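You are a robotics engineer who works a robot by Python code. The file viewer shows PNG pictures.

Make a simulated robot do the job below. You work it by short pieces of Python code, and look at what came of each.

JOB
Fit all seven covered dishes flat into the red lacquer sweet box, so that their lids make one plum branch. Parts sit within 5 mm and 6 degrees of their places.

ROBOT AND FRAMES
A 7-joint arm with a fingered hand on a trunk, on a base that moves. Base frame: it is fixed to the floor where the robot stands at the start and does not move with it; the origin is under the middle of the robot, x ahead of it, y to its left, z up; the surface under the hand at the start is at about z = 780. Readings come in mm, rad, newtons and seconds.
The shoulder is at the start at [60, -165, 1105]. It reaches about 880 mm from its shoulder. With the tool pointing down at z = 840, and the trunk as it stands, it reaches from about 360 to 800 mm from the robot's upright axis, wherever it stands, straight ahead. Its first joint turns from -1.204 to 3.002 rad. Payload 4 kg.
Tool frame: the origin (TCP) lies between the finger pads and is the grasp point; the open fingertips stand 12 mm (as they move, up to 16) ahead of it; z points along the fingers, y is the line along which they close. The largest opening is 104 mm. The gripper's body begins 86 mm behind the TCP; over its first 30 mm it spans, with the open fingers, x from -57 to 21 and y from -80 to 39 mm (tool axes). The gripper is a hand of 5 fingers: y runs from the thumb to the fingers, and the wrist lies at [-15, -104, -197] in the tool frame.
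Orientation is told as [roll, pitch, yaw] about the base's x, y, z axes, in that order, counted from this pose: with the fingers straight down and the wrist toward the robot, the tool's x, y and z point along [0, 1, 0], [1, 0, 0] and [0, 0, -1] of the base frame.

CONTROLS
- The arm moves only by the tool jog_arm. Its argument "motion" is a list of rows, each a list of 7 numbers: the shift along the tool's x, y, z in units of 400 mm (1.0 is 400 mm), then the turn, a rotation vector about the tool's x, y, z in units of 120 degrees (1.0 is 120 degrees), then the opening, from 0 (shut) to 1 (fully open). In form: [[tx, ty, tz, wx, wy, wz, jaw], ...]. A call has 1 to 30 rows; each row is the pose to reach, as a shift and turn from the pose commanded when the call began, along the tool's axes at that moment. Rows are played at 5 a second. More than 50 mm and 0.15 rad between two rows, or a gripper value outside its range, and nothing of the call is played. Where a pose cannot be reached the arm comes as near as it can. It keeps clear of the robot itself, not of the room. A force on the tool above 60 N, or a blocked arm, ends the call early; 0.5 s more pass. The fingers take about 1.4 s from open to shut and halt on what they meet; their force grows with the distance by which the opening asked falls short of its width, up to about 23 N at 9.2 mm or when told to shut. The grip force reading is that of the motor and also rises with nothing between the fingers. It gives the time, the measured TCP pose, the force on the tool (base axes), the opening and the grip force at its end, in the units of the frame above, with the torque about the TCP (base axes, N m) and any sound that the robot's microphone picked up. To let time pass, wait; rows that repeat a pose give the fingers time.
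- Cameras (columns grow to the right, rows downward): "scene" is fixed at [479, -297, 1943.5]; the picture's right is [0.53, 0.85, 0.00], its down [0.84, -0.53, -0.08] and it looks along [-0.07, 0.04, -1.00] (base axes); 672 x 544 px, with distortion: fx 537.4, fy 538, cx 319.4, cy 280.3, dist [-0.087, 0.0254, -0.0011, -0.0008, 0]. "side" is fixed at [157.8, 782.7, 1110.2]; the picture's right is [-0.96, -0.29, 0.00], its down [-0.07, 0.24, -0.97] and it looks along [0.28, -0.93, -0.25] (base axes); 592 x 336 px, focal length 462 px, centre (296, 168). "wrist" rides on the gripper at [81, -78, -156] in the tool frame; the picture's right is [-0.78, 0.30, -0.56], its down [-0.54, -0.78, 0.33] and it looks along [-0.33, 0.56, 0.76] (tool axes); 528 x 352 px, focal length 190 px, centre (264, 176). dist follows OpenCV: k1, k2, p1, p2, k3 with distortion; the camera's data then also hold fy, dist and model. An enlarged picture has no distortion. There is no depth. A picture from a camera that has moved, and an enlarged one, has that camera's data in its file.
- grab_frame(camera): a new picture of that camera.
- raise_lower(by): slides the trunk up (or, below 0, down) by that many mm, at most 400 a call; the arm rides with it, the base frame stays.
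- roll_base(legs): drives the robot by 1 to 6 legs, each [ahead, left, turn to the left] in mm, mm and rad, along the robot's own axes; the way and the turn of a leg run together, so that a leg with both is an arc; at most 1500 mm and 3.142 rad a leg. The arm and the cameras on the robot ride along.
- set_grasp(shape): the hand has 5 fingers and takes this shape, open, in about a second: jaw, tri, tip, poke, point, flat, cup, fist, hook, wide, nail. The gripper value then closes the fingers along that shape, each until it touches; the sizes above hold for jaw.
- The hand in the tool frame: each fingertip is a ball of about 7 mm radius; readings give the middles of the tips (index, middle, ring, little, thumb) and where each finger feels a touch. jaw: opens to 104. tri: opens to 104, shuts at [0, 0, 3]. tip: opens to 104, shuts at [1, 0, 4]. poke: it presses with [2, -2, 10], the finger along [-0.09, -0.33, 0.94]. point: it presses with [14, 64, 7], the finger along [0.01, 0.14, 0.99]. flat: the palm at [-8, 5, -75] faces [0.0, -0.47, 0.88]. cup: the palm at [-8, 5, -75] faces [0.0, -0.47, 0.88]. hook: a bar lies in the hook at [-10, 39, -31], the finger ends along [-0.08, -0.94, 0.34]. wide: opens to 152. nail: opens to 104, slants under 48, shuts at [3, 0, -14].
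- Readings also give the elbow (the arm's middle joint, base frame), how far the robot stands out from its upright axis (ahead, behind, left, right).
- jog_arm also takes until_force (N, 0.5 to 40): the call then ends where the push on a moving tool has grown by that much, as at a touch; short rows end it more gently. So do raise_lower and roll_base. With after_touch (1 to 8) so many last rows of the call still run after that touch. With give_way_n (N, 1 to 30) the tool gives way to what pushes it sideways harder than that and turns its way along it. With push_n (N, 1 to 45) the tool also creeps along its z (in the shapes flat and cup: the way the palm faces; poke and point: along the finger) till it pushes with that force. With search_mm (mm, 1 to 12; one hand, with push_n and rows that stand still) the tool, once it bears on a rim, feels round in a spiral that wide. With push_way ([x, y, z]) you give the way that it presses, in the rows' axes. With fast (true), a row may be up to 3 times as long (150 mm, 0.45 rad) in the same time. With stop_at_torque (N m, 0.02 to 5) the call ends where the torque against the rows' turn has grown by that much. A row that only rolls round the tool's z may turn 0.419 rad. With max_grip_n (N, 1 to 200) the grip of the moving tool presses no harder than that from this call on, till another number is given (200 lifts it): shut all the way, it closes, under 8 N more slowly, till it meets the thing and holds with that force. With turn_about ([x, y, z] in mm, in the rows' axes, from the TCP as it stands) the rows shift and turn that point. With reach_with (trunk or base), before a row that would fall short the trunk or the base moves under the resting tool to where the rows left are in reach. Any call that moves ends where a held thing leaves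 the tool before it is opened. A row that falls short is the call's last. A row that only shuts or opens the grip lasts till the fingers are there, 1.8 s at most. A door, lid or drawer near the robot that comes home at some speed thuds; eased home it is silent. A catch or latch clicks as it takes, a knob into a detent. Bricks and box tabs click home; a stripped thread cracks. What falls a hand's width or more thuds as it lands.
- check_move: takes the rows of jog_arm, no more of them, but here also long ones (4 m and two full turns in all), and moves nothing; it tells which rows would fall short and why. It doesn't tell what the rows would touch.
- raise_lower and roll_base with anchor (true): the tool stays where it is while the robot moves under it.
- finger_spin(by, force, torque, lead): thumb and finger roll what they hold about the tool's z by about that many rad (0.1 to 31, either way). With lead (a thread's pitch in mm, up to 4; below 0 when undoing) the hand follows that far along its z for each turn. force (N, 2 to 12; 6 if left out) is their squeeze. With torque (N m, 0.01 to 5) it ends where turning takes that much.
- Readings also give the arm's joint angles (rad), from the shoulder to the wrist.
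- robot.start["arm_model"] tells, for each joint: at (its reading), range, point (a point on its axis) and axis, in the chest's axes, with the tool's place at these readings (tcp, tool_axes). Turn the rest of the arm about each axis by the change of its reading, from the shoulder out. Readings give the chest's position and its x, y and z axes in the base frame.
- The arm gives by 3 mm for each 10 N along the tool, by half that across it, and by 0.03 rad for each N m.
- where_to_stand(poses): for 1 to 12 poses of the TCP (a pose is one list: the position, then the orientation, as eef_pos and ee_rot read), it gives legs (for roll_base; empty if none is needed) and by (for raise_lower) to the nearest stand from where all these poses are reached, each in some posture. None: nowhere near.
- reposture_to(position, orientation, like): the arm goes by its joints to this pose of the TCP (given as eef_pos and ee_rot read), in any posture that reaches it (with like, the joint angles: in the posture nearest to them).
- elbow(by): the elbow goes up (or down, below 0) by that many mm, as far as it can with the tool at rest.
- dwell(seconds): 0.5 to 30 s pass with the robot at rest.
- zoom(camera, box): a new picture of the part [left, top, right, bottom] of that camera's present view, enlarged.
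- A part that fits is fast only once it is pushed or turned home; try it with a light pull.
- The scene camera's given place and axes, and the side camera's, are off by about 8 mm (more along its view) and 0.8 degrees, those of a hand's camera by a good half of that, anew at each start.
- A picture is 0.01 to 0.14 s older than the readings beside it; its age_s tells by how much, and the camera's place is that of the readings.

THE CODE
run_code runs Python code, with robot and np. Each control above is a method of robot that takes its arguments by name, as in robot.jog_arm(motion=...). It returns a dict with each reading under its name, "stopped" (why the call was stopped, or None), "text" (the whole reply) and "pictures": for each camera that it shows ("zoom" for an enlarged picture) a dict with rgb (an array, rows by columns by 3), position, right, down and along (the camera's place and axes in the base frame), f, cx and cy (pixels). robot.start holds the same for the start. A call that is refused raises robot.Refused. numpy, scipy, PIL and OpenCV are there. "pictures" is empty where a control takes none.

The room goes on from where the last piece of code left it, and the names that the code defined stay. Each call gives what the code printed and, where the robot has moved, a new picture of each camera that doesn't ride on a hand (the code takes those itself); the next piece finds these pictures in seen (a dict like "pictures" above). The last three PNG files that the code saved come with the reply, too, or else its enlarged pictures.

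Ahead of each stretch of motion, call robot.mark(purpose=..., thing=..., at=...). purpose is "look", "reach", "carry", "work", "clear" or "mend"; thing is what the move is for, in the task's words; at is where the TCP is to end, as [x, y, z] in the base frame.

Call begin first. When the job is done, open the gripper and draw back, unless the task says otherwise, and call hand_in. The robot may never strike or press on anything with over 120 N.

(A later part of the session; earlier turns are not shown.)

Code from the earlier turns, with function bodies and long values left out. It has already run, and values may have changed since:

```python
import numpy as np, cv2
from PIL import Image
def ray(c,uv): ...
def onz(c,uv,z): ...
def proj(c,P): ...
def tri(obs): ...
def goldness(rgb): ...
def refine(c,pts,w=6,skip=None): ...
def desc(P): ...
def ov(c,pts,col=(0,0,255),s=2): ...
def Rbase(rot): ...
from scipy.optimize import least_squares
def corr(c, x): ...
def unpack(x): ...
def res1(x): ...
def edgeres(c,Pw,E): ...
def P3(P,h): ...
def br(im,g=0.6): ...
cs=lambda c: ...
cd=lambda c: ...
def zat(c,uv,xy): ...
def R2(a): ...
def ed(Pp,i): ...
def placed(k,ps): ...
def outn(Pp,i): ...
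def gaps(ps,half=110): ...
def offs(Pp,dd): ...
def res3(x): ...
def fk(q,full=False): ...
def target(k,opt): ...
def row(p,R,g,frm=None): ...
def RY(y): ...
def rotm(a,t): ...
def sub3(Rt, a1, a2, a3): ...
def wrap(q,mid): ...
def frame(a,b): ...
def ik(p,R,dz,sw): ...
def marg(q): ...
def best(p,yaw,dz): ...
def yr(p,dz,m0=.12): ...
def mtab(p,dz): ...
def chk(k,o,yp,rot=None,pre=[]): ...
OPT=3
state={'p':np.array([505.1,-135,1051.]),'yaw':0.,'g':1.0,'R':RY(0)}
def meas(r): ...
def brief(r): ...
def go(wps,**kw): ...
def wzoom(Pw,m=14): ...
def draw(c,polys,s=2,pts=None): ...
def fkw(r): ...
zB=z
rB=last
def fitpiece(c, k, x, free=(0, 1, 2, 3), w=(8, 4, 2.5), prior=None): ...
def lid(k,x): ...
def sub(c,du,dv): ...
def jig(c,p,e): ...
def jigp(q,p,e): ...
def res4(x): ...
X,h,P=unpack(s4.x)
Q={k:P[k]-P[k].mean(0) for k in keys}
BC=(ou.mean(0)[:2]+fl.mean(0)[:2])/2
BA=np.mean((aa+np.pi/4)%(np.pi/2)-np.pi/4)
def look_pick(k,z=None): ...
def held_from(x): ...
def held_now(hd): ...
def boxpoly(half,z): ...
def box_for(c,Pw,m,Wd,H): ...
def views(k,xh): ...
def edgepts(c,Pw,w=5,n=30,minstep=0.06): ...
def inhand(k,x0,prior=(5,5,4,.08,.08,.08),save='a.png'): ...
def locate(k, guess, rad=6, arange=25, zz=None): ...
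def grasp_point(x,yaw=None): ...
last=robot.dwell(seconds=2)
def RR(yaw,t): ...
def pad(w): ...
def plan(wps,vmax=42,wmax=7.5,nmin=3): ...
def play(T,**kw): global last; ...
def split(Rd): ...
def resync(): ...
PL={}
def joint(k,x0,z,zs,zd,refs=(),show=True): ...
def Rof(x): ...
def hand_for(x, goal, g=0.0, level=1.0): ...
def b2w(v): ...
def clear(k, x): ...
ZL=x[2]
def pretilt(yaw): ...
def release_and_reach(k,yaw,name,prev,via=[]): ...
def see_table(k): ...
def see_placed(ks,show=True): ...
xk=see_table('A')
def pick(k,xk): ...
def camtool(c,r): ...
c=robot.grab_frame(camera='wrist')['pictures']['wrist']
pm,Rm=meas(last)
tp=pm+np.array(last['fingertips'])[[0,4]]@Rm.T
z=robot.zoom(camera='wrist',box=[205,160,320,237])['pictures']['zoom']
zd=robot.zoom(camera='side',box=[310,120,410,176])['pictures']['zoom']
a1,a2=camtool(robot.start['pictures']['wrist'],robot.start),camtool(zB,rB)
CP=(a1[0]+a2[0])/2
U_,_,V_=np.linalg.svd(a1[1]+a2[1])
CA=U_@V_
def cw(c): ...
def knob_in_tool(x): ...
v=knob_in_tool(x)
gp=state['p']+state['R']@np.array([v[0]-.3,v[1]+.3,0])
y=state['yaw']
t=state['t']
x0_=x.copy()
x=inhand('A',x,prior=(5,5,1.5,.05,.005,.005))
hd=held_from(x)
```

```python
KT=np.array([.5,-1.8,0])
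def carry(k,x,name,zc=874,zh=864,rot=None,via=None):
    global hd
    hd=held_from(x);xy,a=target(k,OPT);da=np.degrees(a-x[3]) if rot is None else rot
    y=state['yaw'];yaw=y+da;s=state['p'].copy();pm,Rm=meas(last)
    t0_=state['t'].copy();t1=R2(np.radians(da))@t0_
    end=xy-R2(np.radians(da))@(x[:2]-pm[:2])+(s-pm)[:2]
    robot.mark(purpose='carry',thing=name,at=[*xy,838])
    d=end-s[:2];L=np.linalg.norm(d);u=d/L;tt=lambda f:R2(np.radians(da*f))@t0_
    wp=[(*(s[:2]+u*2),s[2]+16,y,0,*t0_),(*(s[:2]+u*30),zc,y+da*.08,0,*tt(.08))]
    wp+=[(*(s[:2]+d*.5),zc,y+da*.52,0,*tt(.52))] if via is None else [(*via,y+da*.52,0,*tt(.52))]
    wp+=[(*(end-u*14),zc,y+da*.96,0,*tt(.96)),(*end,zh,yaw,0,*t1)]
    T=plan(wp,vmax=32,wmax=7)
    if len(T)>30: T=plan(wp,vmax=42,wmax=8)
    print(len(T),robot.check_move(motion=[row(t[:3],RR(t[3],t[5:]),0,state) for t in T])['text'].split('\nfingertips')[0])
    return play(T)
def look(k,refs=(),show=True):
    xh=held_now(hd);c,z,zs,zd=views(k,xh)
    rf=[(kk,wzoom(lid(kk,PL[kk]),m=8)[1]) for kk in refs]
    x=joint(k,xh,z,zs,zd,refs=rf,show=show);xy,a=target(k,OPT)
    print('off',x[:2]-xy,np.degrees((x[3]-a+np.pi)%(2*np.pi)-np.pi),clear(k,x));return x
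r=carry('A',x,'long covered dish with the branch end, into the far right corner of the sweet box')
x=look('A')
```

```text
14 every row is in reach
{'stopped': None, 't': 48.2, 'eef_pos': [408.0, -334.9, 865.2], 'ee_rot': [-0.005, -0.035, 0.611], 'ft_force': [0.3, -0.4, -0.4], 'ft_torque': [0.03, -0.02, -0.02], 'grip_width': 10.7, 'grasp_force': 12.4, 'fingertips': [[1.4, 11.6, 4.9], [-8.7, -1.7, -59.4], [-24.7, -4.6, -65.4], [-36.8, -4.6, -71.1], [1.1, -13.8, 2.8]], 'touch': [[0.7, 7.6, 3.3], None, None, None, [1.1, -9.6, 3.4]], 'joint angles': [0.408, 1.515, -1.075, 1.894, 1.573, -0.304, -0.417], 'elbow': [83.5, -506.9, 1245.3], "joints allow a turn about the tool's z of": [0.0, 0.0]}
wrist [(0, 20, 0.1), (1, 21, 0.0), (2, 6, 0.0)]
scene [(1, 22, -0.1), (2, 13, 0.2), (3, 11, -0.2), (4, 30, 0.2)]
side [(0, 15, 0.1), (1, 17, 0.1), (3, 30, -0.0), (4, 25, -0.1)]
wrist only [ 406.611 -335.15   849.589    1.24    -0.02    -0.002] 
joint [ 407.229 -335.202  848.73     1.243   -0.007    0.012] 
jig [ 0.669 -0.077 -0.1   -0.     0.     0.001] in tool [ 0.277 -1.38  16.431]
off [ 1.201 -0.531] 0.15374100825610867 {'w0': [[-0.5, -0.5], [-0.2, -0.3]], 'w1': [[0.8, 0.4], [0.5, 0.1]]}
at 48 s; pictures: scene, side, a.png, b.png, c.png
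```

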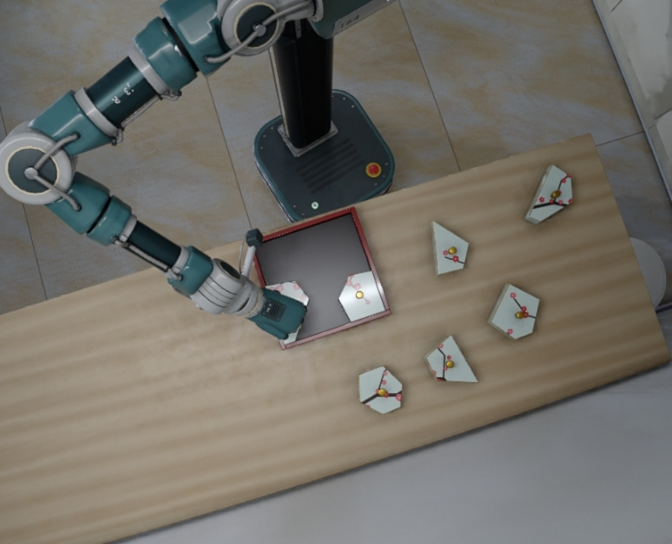

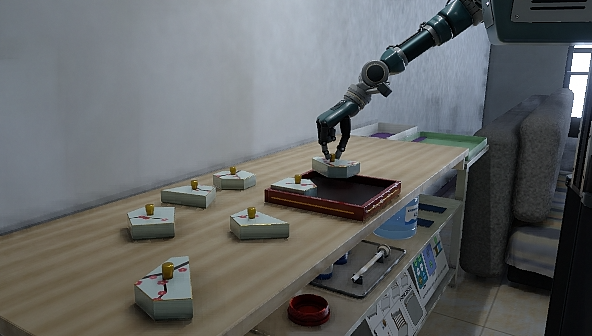

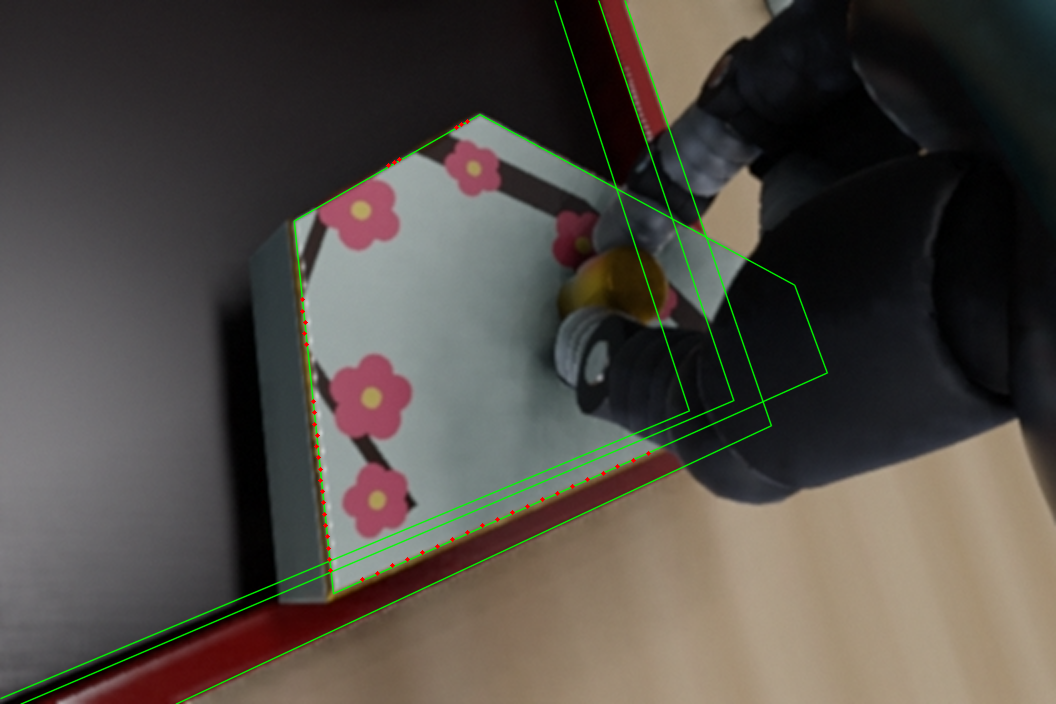

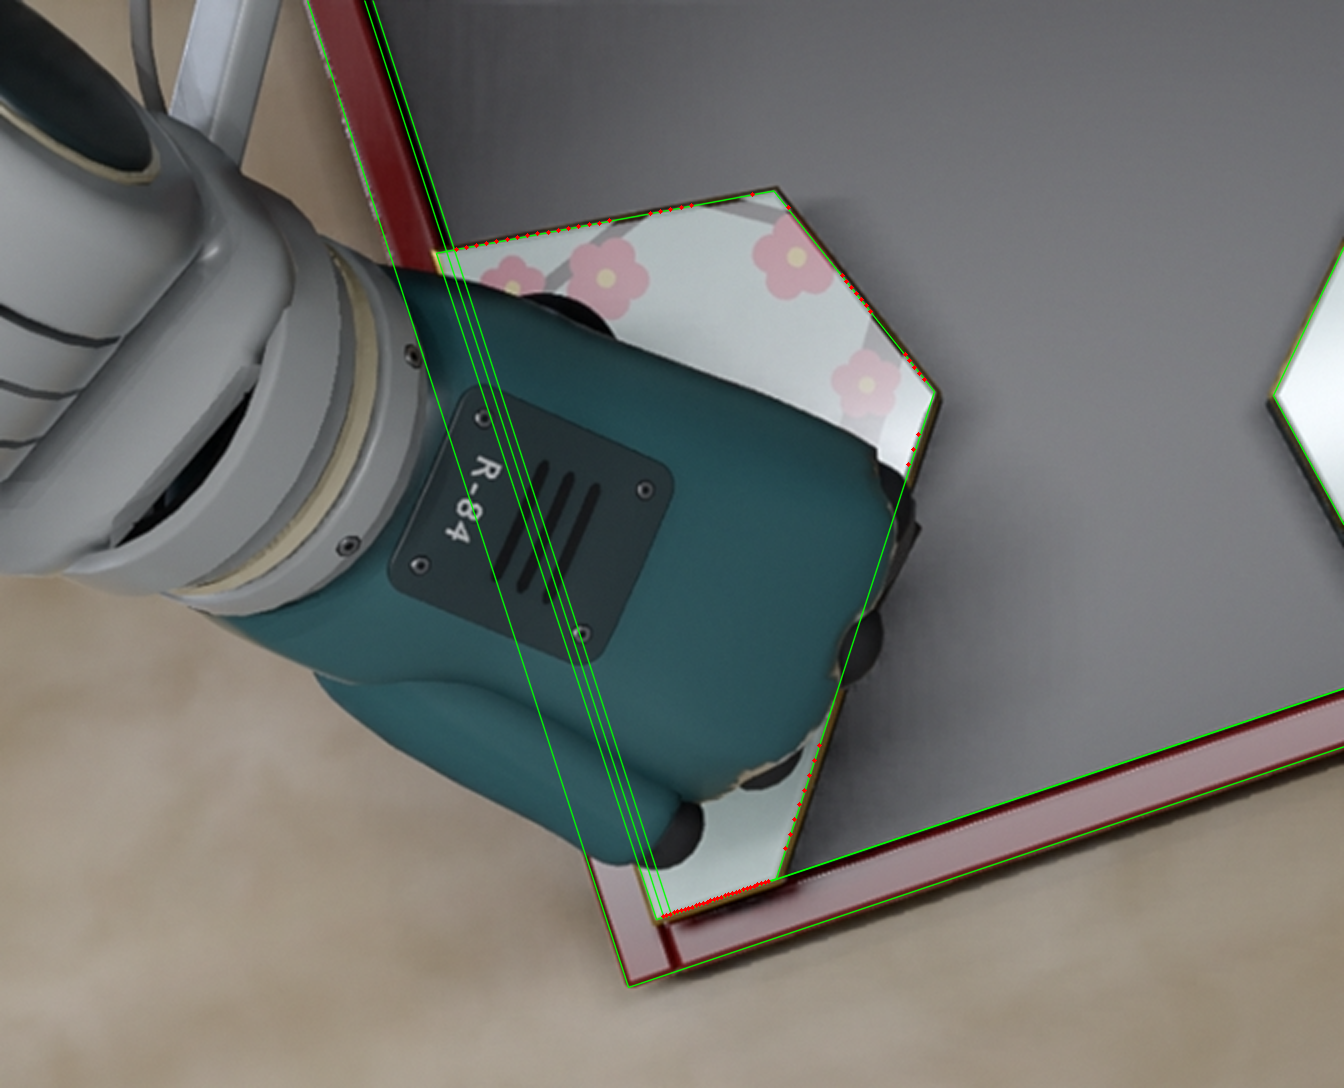

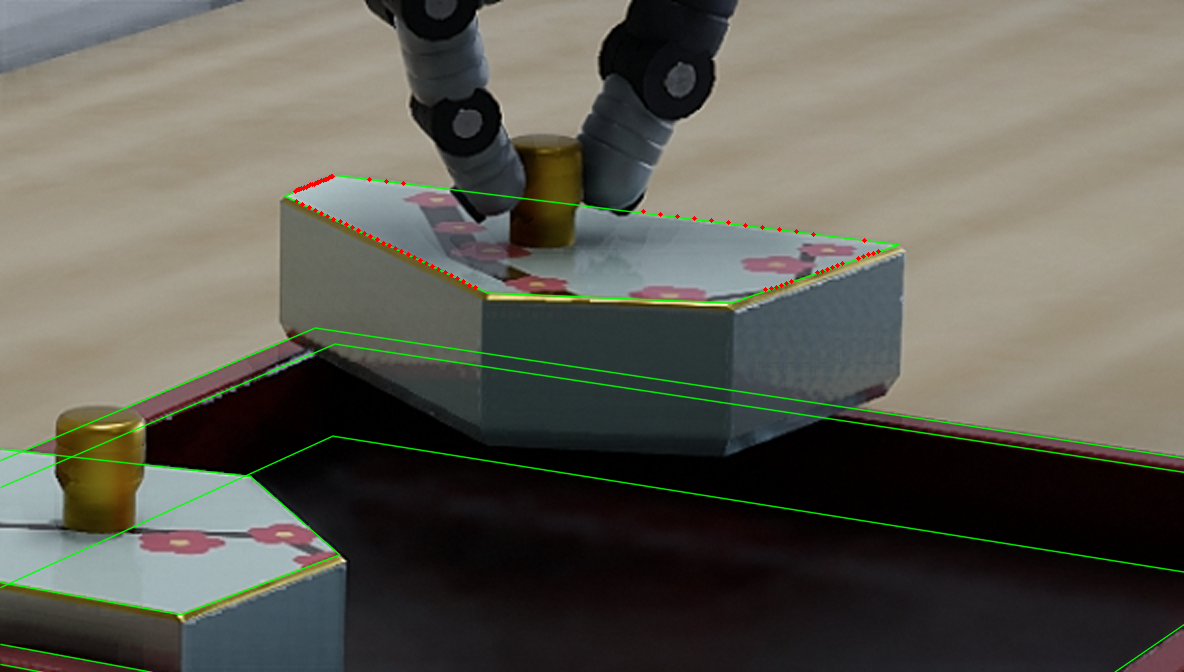

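```python
def near(a,ref): return ref+(a-ref+np.pi)%(2*np.pi)-np.pi
def lower(k,x,inw,end=(0,0),zend=2.5,da=0,uf=4):
    global hd
    hd=held_from(x);xy,a=target(k,OPT);a=near(a,x[3])+np.radians(da);i_,e_=b2w(inw),b2w(end)
    zs_=np.r_[x[2]-.7,np.arange(x[2]-4,ZL+zend+2,-5.),ZL+zend];T=[]
    for zz in zs_:
        f=np.clip((835-zz)/(835-ZL-zend),0,1);T.append(hand_for(x,(*(xy+i_*(1-f)+e_*f),zz,a)))
    return play(T,until_force=uf)
def setdown(k,x,end=(0,0),da=0):
    global hd
    hd=held_from(x);xy,a=target(k,OPT);a=near(a,x[3])+np.radians(da);e_=b2w(end)
    T=[hand_for(x,(*(xy+e_),zz,a),level=.7) for zz in(max(x[2]-.8,ZL+.6),ZL+.2,ZL-1.)]
    return play(T,until_force=3.5)
r=lower('A',x,(-1,-1),(-.2,-.2))
x=look('A',show=False)
```

```text
{'stopped': "stopped in row 6: the force on the tool changed by as much as was asked; the commanded pose now lies on the row's line, as far along as the tool got", 't': 49.9, 'eef_pos': [406.8, -333.6, 853.1], 'ee_rot': [-0.01, -0.048, 0.612], 'ft_force': [0.5, 1.3, 0.2], 'ft_torque': [-0.04, 0.05, -0.04], 'grip_width': 8.7, 'grasp_force': 11.8, 'fingertips': [[0.4, 11.7, 5.1], [-8.7, -1.7, -59.4], [-24.7, -4.6, -65.4], [-36.8, -4.6, -71.1], [1.3, -13.0, 3.4]], 'touch': [[0.3, 8.1, 4.0], None, None, None, [1.6, -8.6, 3.5]], 'joint angles': [0.389, 1.499, -1.087, 1.878, 1.569, -0.267, -0.433], 'elbow': [84.0, -503.7, 1240.9], "joints allow a turn about the tool's z of": [0.0, 0.0], 'stopped in row 6': "the force on the tool changed by as much as was asked; the commanded pose now lies on the row's line, as far along as the tool got"}
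wrist []
scene []
side [(1, 20, 0.0)]
wrist only [ 406.252 -333.847  836.62     1.244   -0.004   -0.001] 
joint [ 405.746 -333.7    836.28     1.262   -0.041   -0.003] 
jig [0. 0. 0. 0. 0. 0.] in tool [ 0.692 -1.726 16.751]
off [-0.282  0.971] 1.2431095288658918 {'w0': [[1.2, 0.7], [0.9, 0.4]], 'w1': [[3.1, 0.3], [2.2, -0.6]]}
at 50 s; pictures: scene, side, 200_zoom.png, 201_zoom.png, 202_zoom.png
```

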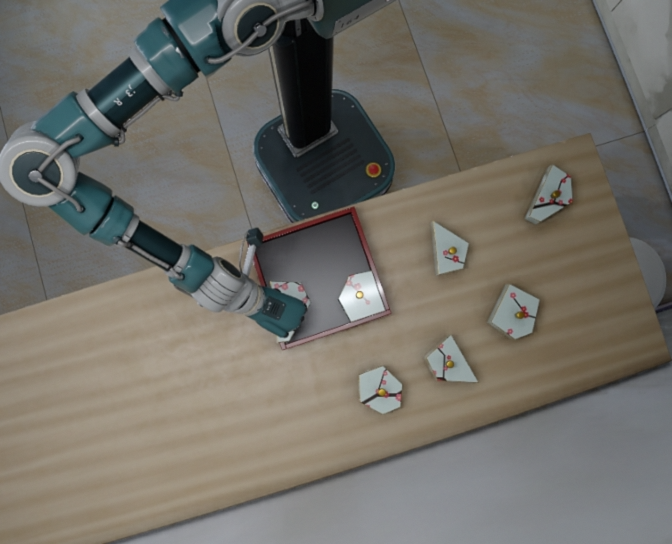

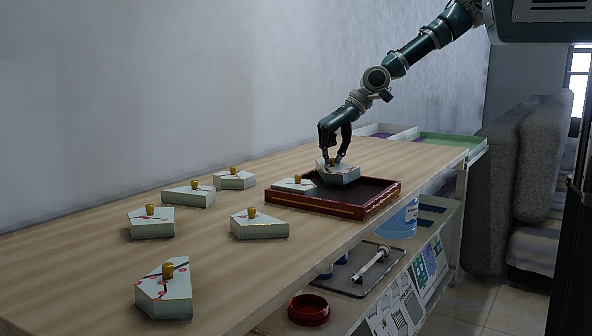

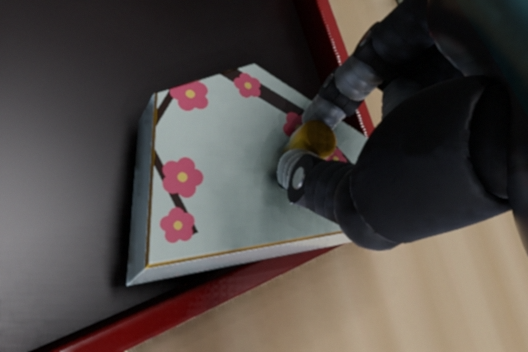

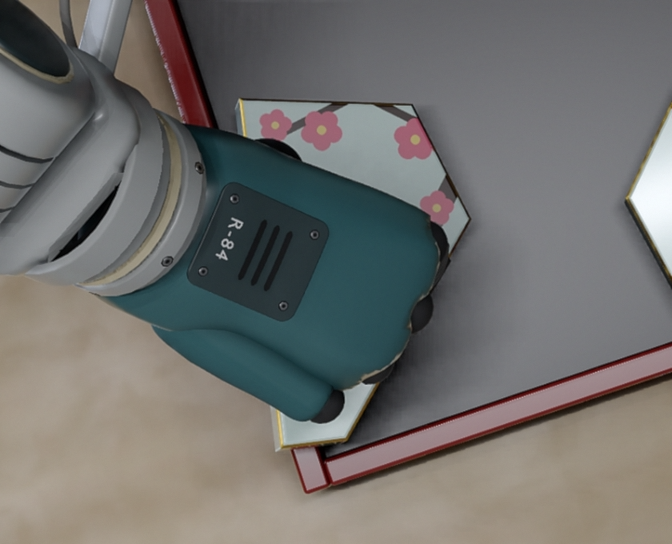

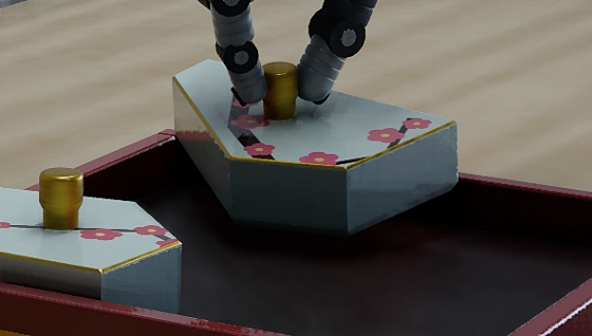

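```python
print(last['text'])
xh=held_now(hd);c,z,zs,zd=views('A',xh)
ps_={1:(241,99),2:(412,104),3:(469,219),4:(345,441),0:(283,447)};pd_={4:(174,76),0:(208,60),1:(456,122),2:(346,167),3:(230,157)}
def f(y):
    L=lid('A',y);return np.concatenate([(proj(cs(zs),L[i])[0]-u) for i,u in ps_.items()]+[(proj(cd(zd),L[i])[0]-u) for i,u in pd_.items()])
s_=least_squares(f,xh);print(s_.x,np.abs(s_.fun).max())
x=joint('A',s_.x,z,zs,zd);print(knob_in_tool(x),clear('A',x))
foot=P3(offs(Q['A'],[.6]*5),-28.5)@Rof(x).T+x[:3];print(np.c_[(foot[:,:2]-BC)@R2(BA+OPT*np.pi/2),foot[:,2]])
```

```text
t: 49.9
eef_pos: [406.8, -333.6, 853.1]
ee_rot: [-0.01, -0.048, 0.612]
ft_force: [0.5, 1.3, 0.2]
ft_torque: [-0.04, 0.05, -0.04]
grip_width: 8.7
grasp_force: 11.8
shape: tip
fingertips: [[0.4, 11.7, 5.1], [-8.7, -1.7, -59.4], [-24.7, -4.6, -65.4], [-36.8, -4.6, -71.1], [1.3, -13.0, 3.4]]
touch: [[0.3, 8.1, 4.0], -, -, -, [1.6, -8.6, 3.5]]
joint angles: [0.389, 1.499, -1.087, 1.878, 1.569, -0.267, -0.433]
elbow: [84.0, -503.7, 1240.9]
joints allow a turn about the tool's z of: [0.0, 0.0]
trunk travel left (down, up): [-772.0, 138.0]
robot x, y, heading: [0.9, 0.0, -0.002]
stands out: [458.0, 240.0, 240.0, 571.0]
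chest position: [2.0, -5.2, 1275.9]
chest axes: [[1.0, 0.0, -0.0011], [0.0, 1.0, 0.0036], [0.0011, -0.0036, 1.0]]
stopped in row 6: the force on the tool changed by as much as was asked; the commanded pose now lies on the row's line, as far along as the tool got
[ 406.026 -334.87   837.126    1.043   -0.162    0.026] 3.5359885246027716
wrist [(0, 21, -0.0), (1, 21, -0.0)]
scene [(2, 6, -0.5), (3, 8, 0.8), (4, 30, -0.4)]
side [(0, 13, 0.3), (1, 17, 0.1), (2, 10, -0.0), (3, 30, 0.0), (4, 30, -0.2)]
wrist only [ 406.376 -335.129  837.159    1.046   -0.162    0.028] 
joint [ 405.922 -335.214  837.556    1.046   -0.175    0.031] 
jig [-0.286 -0.076 -0.07  -0.     0.     0.   ] in tool [-0.663 -2.39  15.455]
[ 0.6   -0.496  4.693] {'w0': [[3.9, 8.1], [3.6, 7.9]], 'w1': [[-10.5, 13.0], [-14.9, 8.6]]}
[[125.575 102.001 817.759]
 [101.872 -20.798 812.301]
 [ 44.403  -0.342 802.214]
 [ 37.307  45.511 801.397]
 [103.286 106.471 813.812]]
at 50 s; pictures: a.png, b.png, c.png
```

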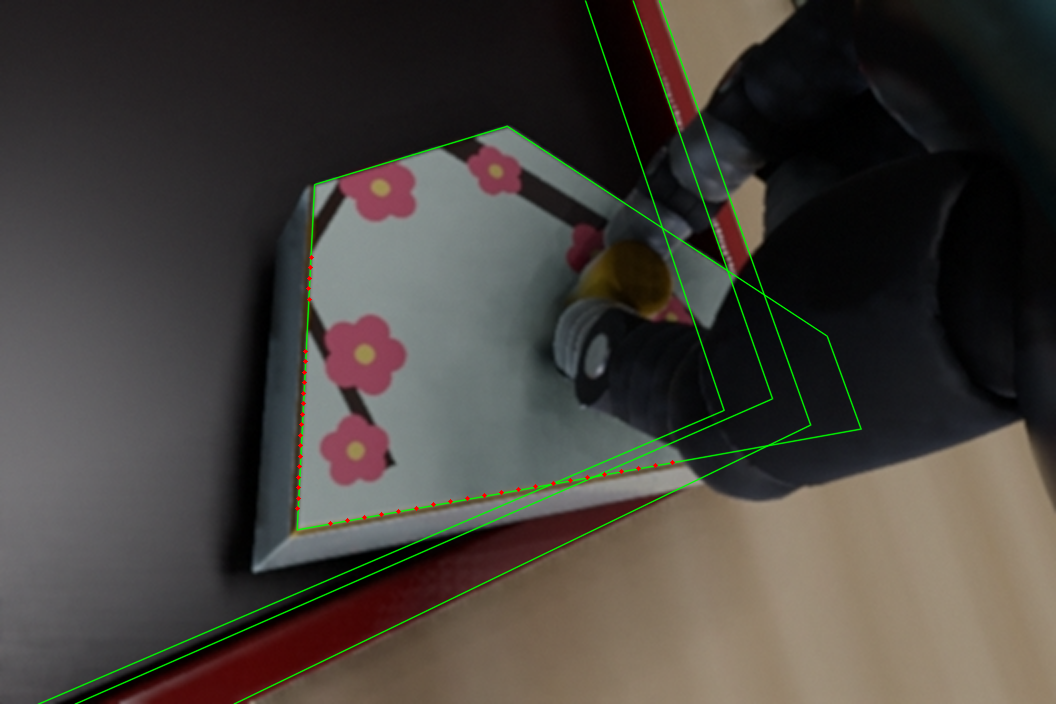

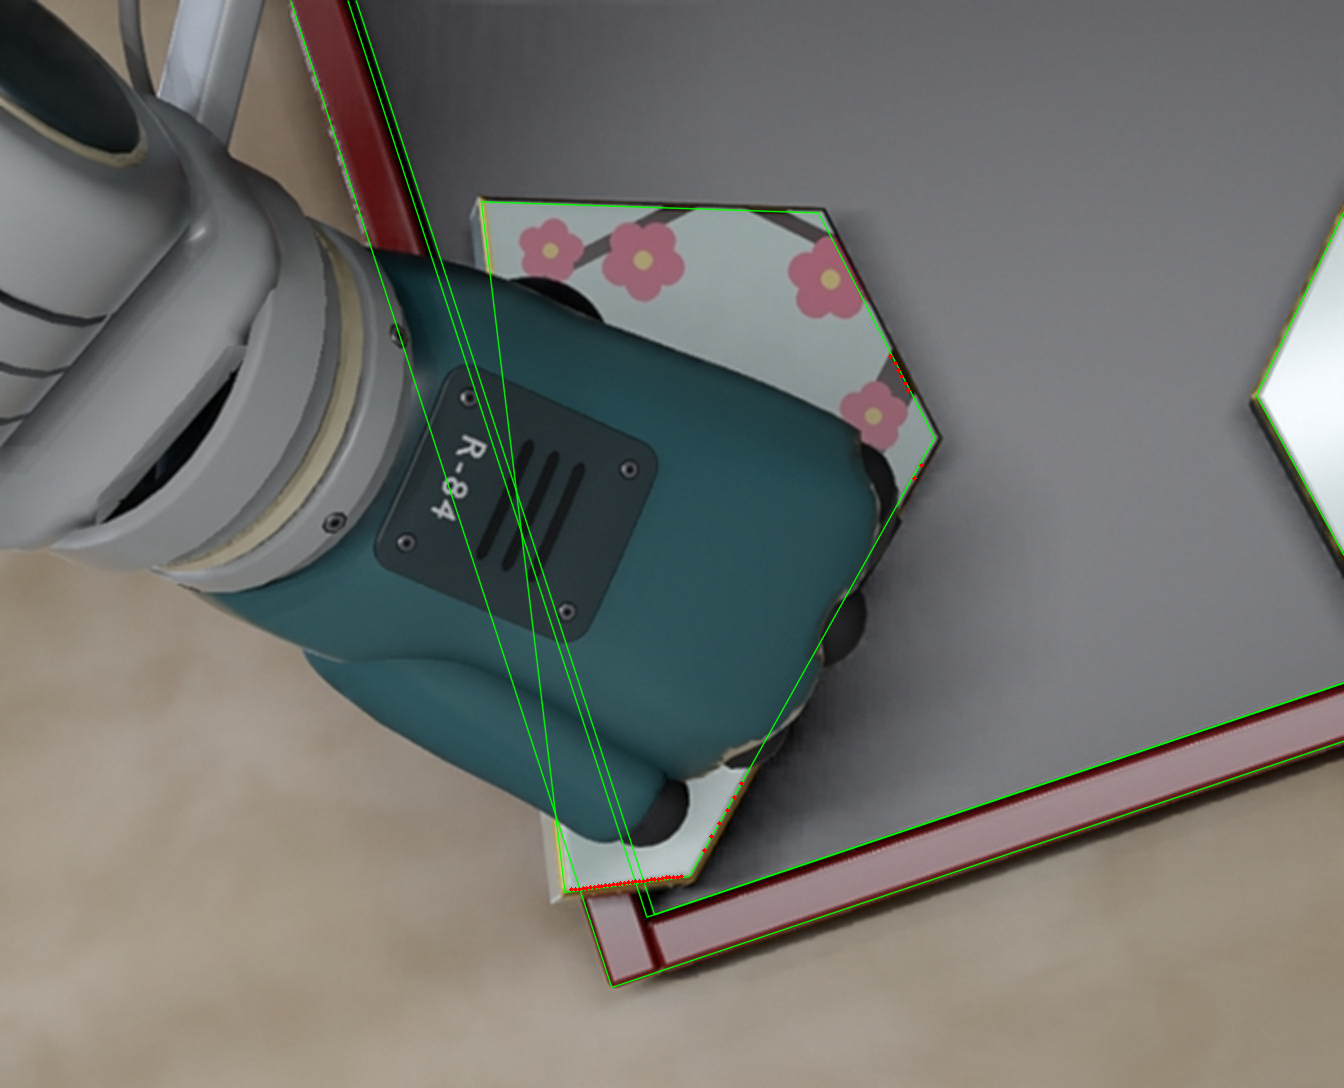

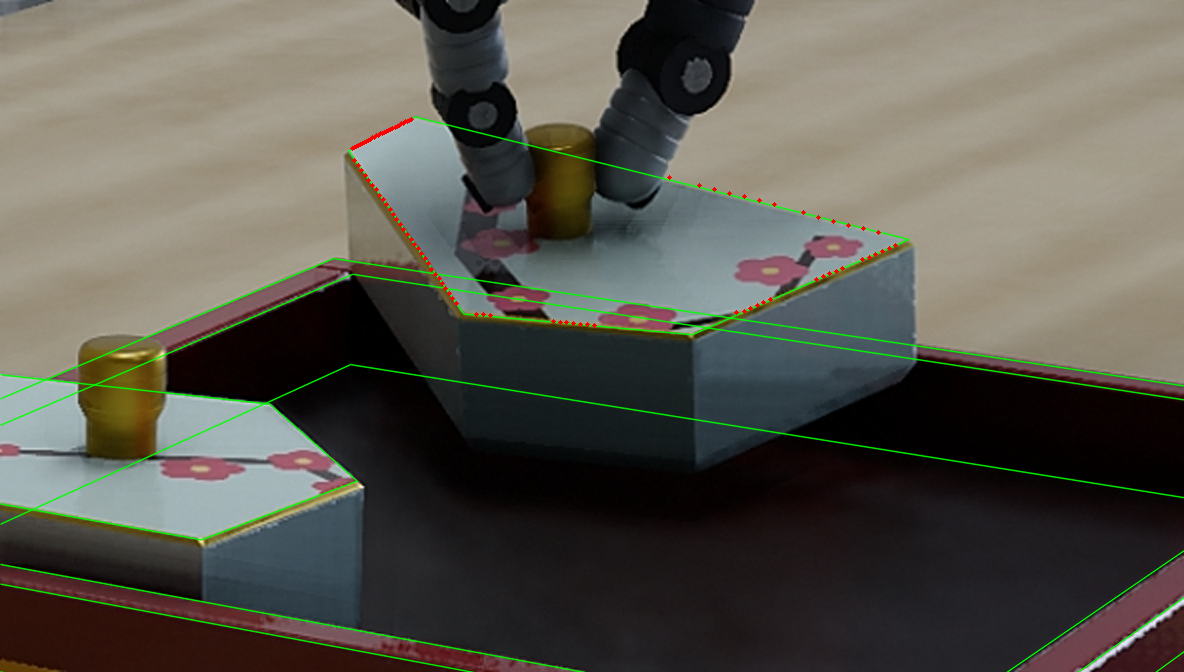

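```python
robot.mark(purpose='mend',thing='long covered dish, caught on the rim',at=[404,-321,860])
state['p']=meas(last)[0];hd=held_from(x);xy,a=target('A',OPT)
def foot(k,x):
    F=P3(offs(Q[k],[.6]*len(Q[k])),-28.5)@Rof(x).T+x[:3];return np.c_[(F[:,:2]-BC)@R2(BA+OPT*np.pi/2),F[:,2]]
g1=xy+b2w([-12,-6]);T=[]
for f,dz in((0,3),(.1,7),(.35,9),(.65,9),(.9,9),(1,9)):
    T.append(hand_for(x,(*(x[:2]*(1-f)+g1*f),x[2]+dz,x[3]*(1-f)+a*f),level=0))
r=play(T)
x=look('A');print(foot('A',x),knob_in_tool(x))
```

```text
{'stopped': None, 't': 51.6, 'eef_pos': [405.1, -317.3, 861.6], 'ee_rot': [0.025, -0.029, 0.799], 'ft_force': [0.7, -0.8, -1.1], 'ft_torque': [0.01, -0.02, 0.0], 'grip_width': 9.7, 'grasp_force': 11.8, 'fingertips': [[3.2, 10.0, 4.3], [-8.7, -1.7, -59.4], [-24.7, -4.6, -65.4], [-36.8, -4.6, -71.1], [-0.5, -14.5, 1.7]], 'touch': [[2.0, 6.5, 3.7], None, None, None, [1.0, -8.8, 3.7]], 'joint angles': [0.408, 1.47, -1.035, 1.845, 1.871, -0.438, -0.834], 'elbow': [88.0, -502.9, 1231.1], "joints allow a turn about the tool's z of": [0.0, -2.793]}
wrist []
scene []
side [(0, 13, -0.0)]
wrist only [ 403.945 -318.883  846.071    1.237   -0.167    0.036] 
joint [ 403.78  -317.727  843.829    1.259   -0.098    0.104] 
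jig [0. 0. 0. 0. 0. 0.] in tool [ 0.205 -1.741 17.739]
off [-2.247 16.943] 1.0374334754535763 {'w0': [[6.9, 6.4], [8.9, 8.3]], 'w1': [[17.9, 16.2], [14.9, 13.2]]}
[[ 95.494 101.404 814.347]
 [ 97.224 -23.363 824.416]
 [ 36.335 -16.071 816.52 ]
 [ 19.955  27.014 811.146]
 [ 72.587 100.86  811.636]] [0.412 0.139 6.903]
at 52 s; pictures: scene, side, a.png, b.png, c.png
```

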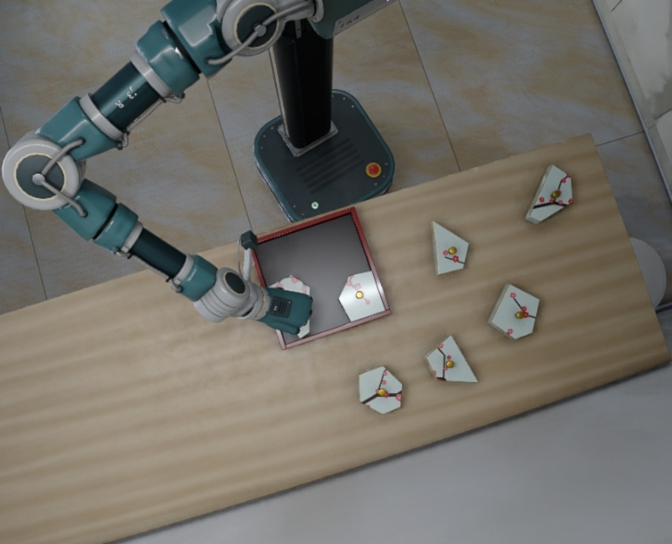

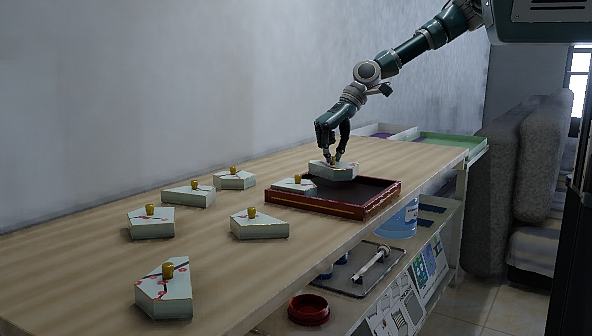

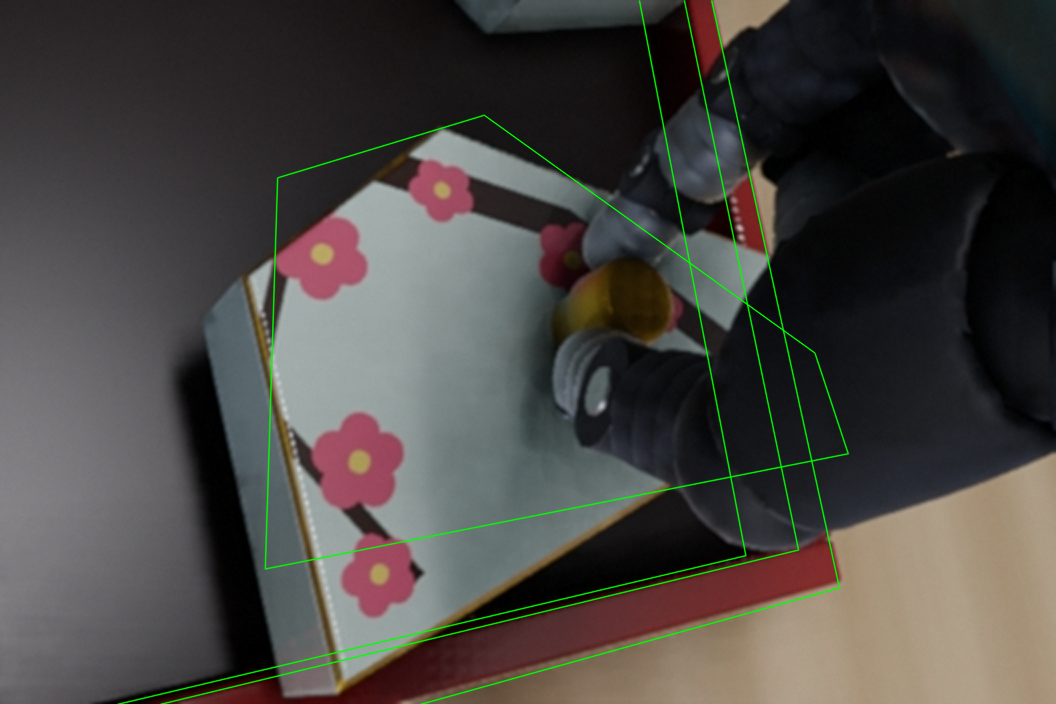

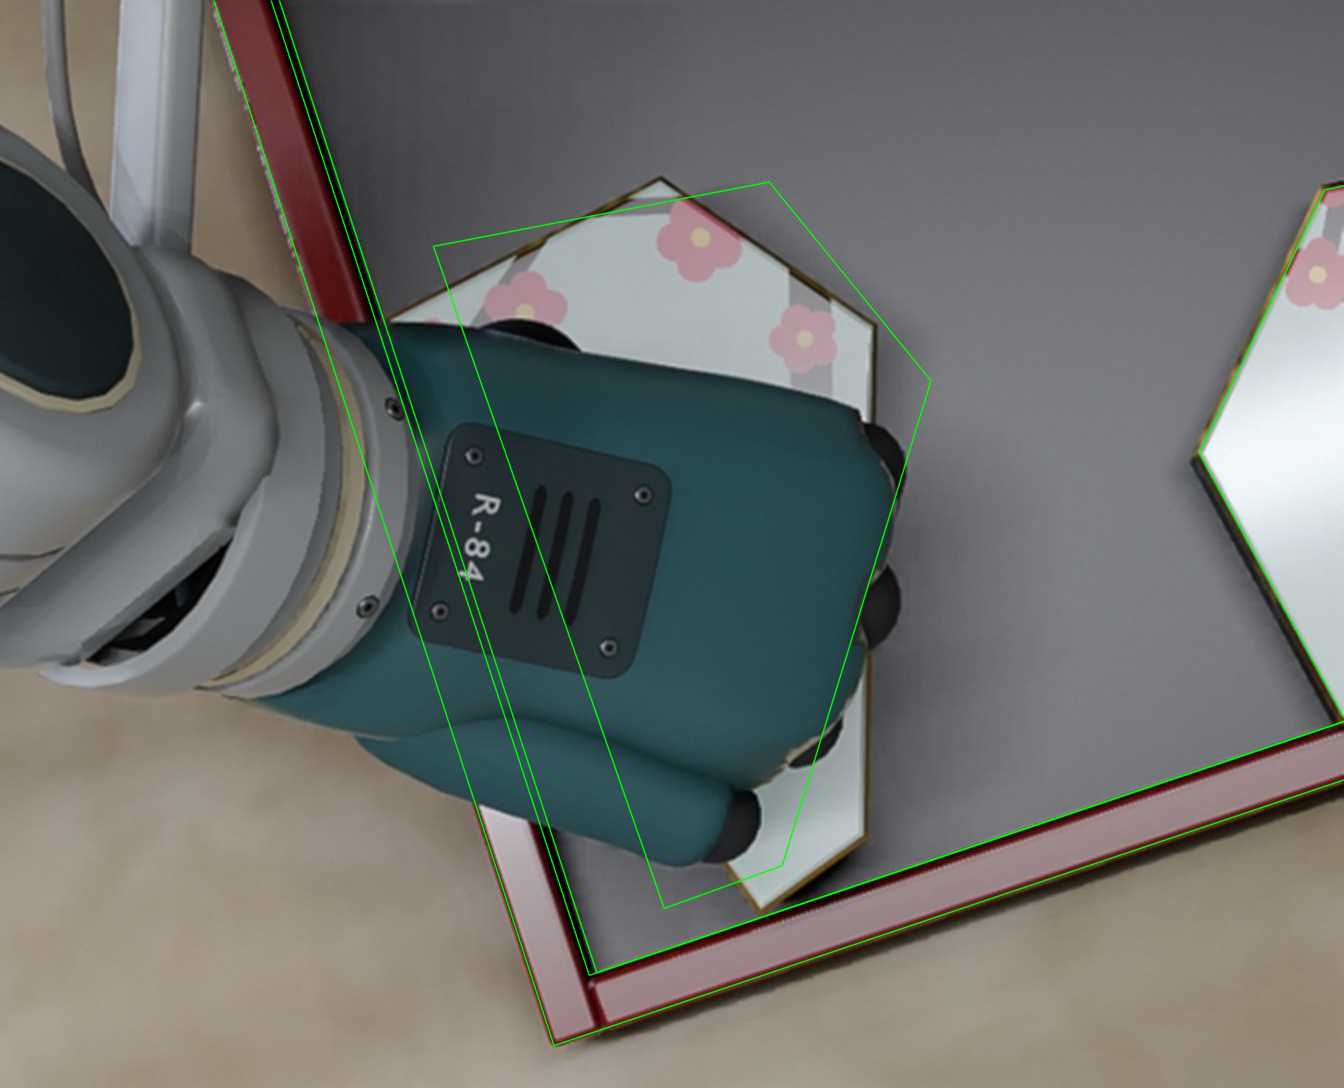

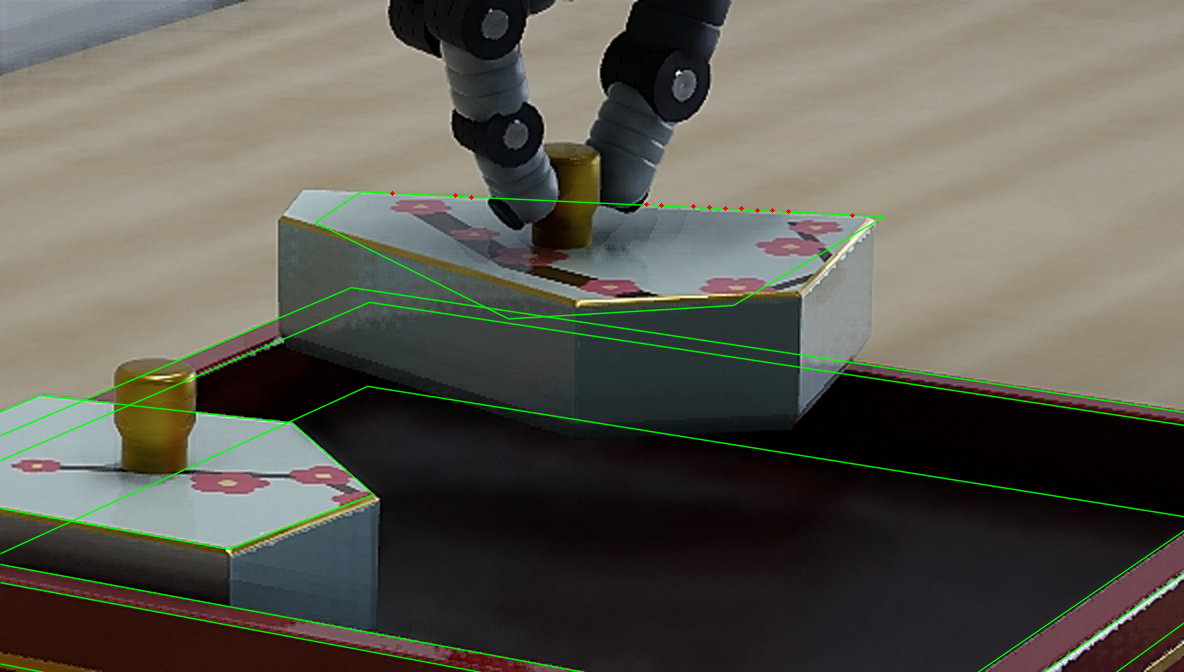

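```python
xh=held_now(hd);c,z,zs,zd=views('A',xh)
ps_={2:(661/2,180/2),3:(873/2,326/2),4:(863/2,835/2),0:(763/2,905/2)};pd_={4:(282/2,216/2),0:(303/2,190/2),1:(874/2,218/2),2:(800/2,293/2),3:(580/2,300/2)}
s_=least_squares(f if callable(f) else (lambda y:np.concatenate([(proj(cs(zs),lid('A',y)[i])[0]-u) for i,u in ps_.items()]+[(proj(cd(zd),lid('A',y)[i])[0]-u) for i,u in pd_.items()])),xh);print(s_.x,np.abs(s_.fun).max())
x=joint('A',s_.x,z,zs,zd);print(knob_in_tool(x),clear('A',x));print(foot('A',x))
pm,Rm=meas(last);print('dish yaw - hand yaw',np.degrees(x[3]-split(Rm@RY(0).T)[0]),'at grasp',np.degrees(.012+.609),'at hover',np.degrees(1.243-.611),'on rim',np.degrees(1.046-.612))
zf_=robot.zoom(camera='wrist',box=[215,155,310,218])['pictures']['zoom'];Image.fromarray(br(ov(zf_,[]),.7)).save('a.png')
```

```text
[ 402.506 -319.667  844.864    1.541   -0.04     0.011] 1.756461832659511
wrist [(0, 18, -0.0), (1, 20, -0.0), (2, 7, 0.0), (3, 6, -0.0)]
scene [(1, 17, 0.2), (2, 10, 0.1), (3, 12, -0.3), (4, 30, -0.0)]
side [(0, 18, -0.5), (1, 20, -0.9), (2, 7, 0.7), (3, 30, -0.5), (4, 27, 0.1)]
wrist only [ 403.705 -318.548  845.397    1.538   -0.042    0.017] 
joint [ 402.728 -319.877  845.215    1.538   -0.052    0.015] 
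jig [-0.976 -1.346 -0.14  -0.    -0.     0.001] in tool [-0.504 -3.975 16.269]
[ 0.052 -3.131  5.315] {'w0': [[7.4, 0.9], [7.5, 1.0]], 'w1': [[34.2, -2.2], [32.8, -3.5]]}
[[ 77.172 109.178 817.24 ]
 [113.875 -10.482 819.55 ]
 [ 52.887 -20.105 816.268]
 [ 24.935  16.902 814.653]
 [ 55.15  102.393 816.063]]
dish yaw - hand yaw 42.3334355024908 at grasp 35.580679077624126 at hover 36.210932652268035 on rim 24.866368308677732
at 52 s; pictures: b.png, c.png, a.png
```

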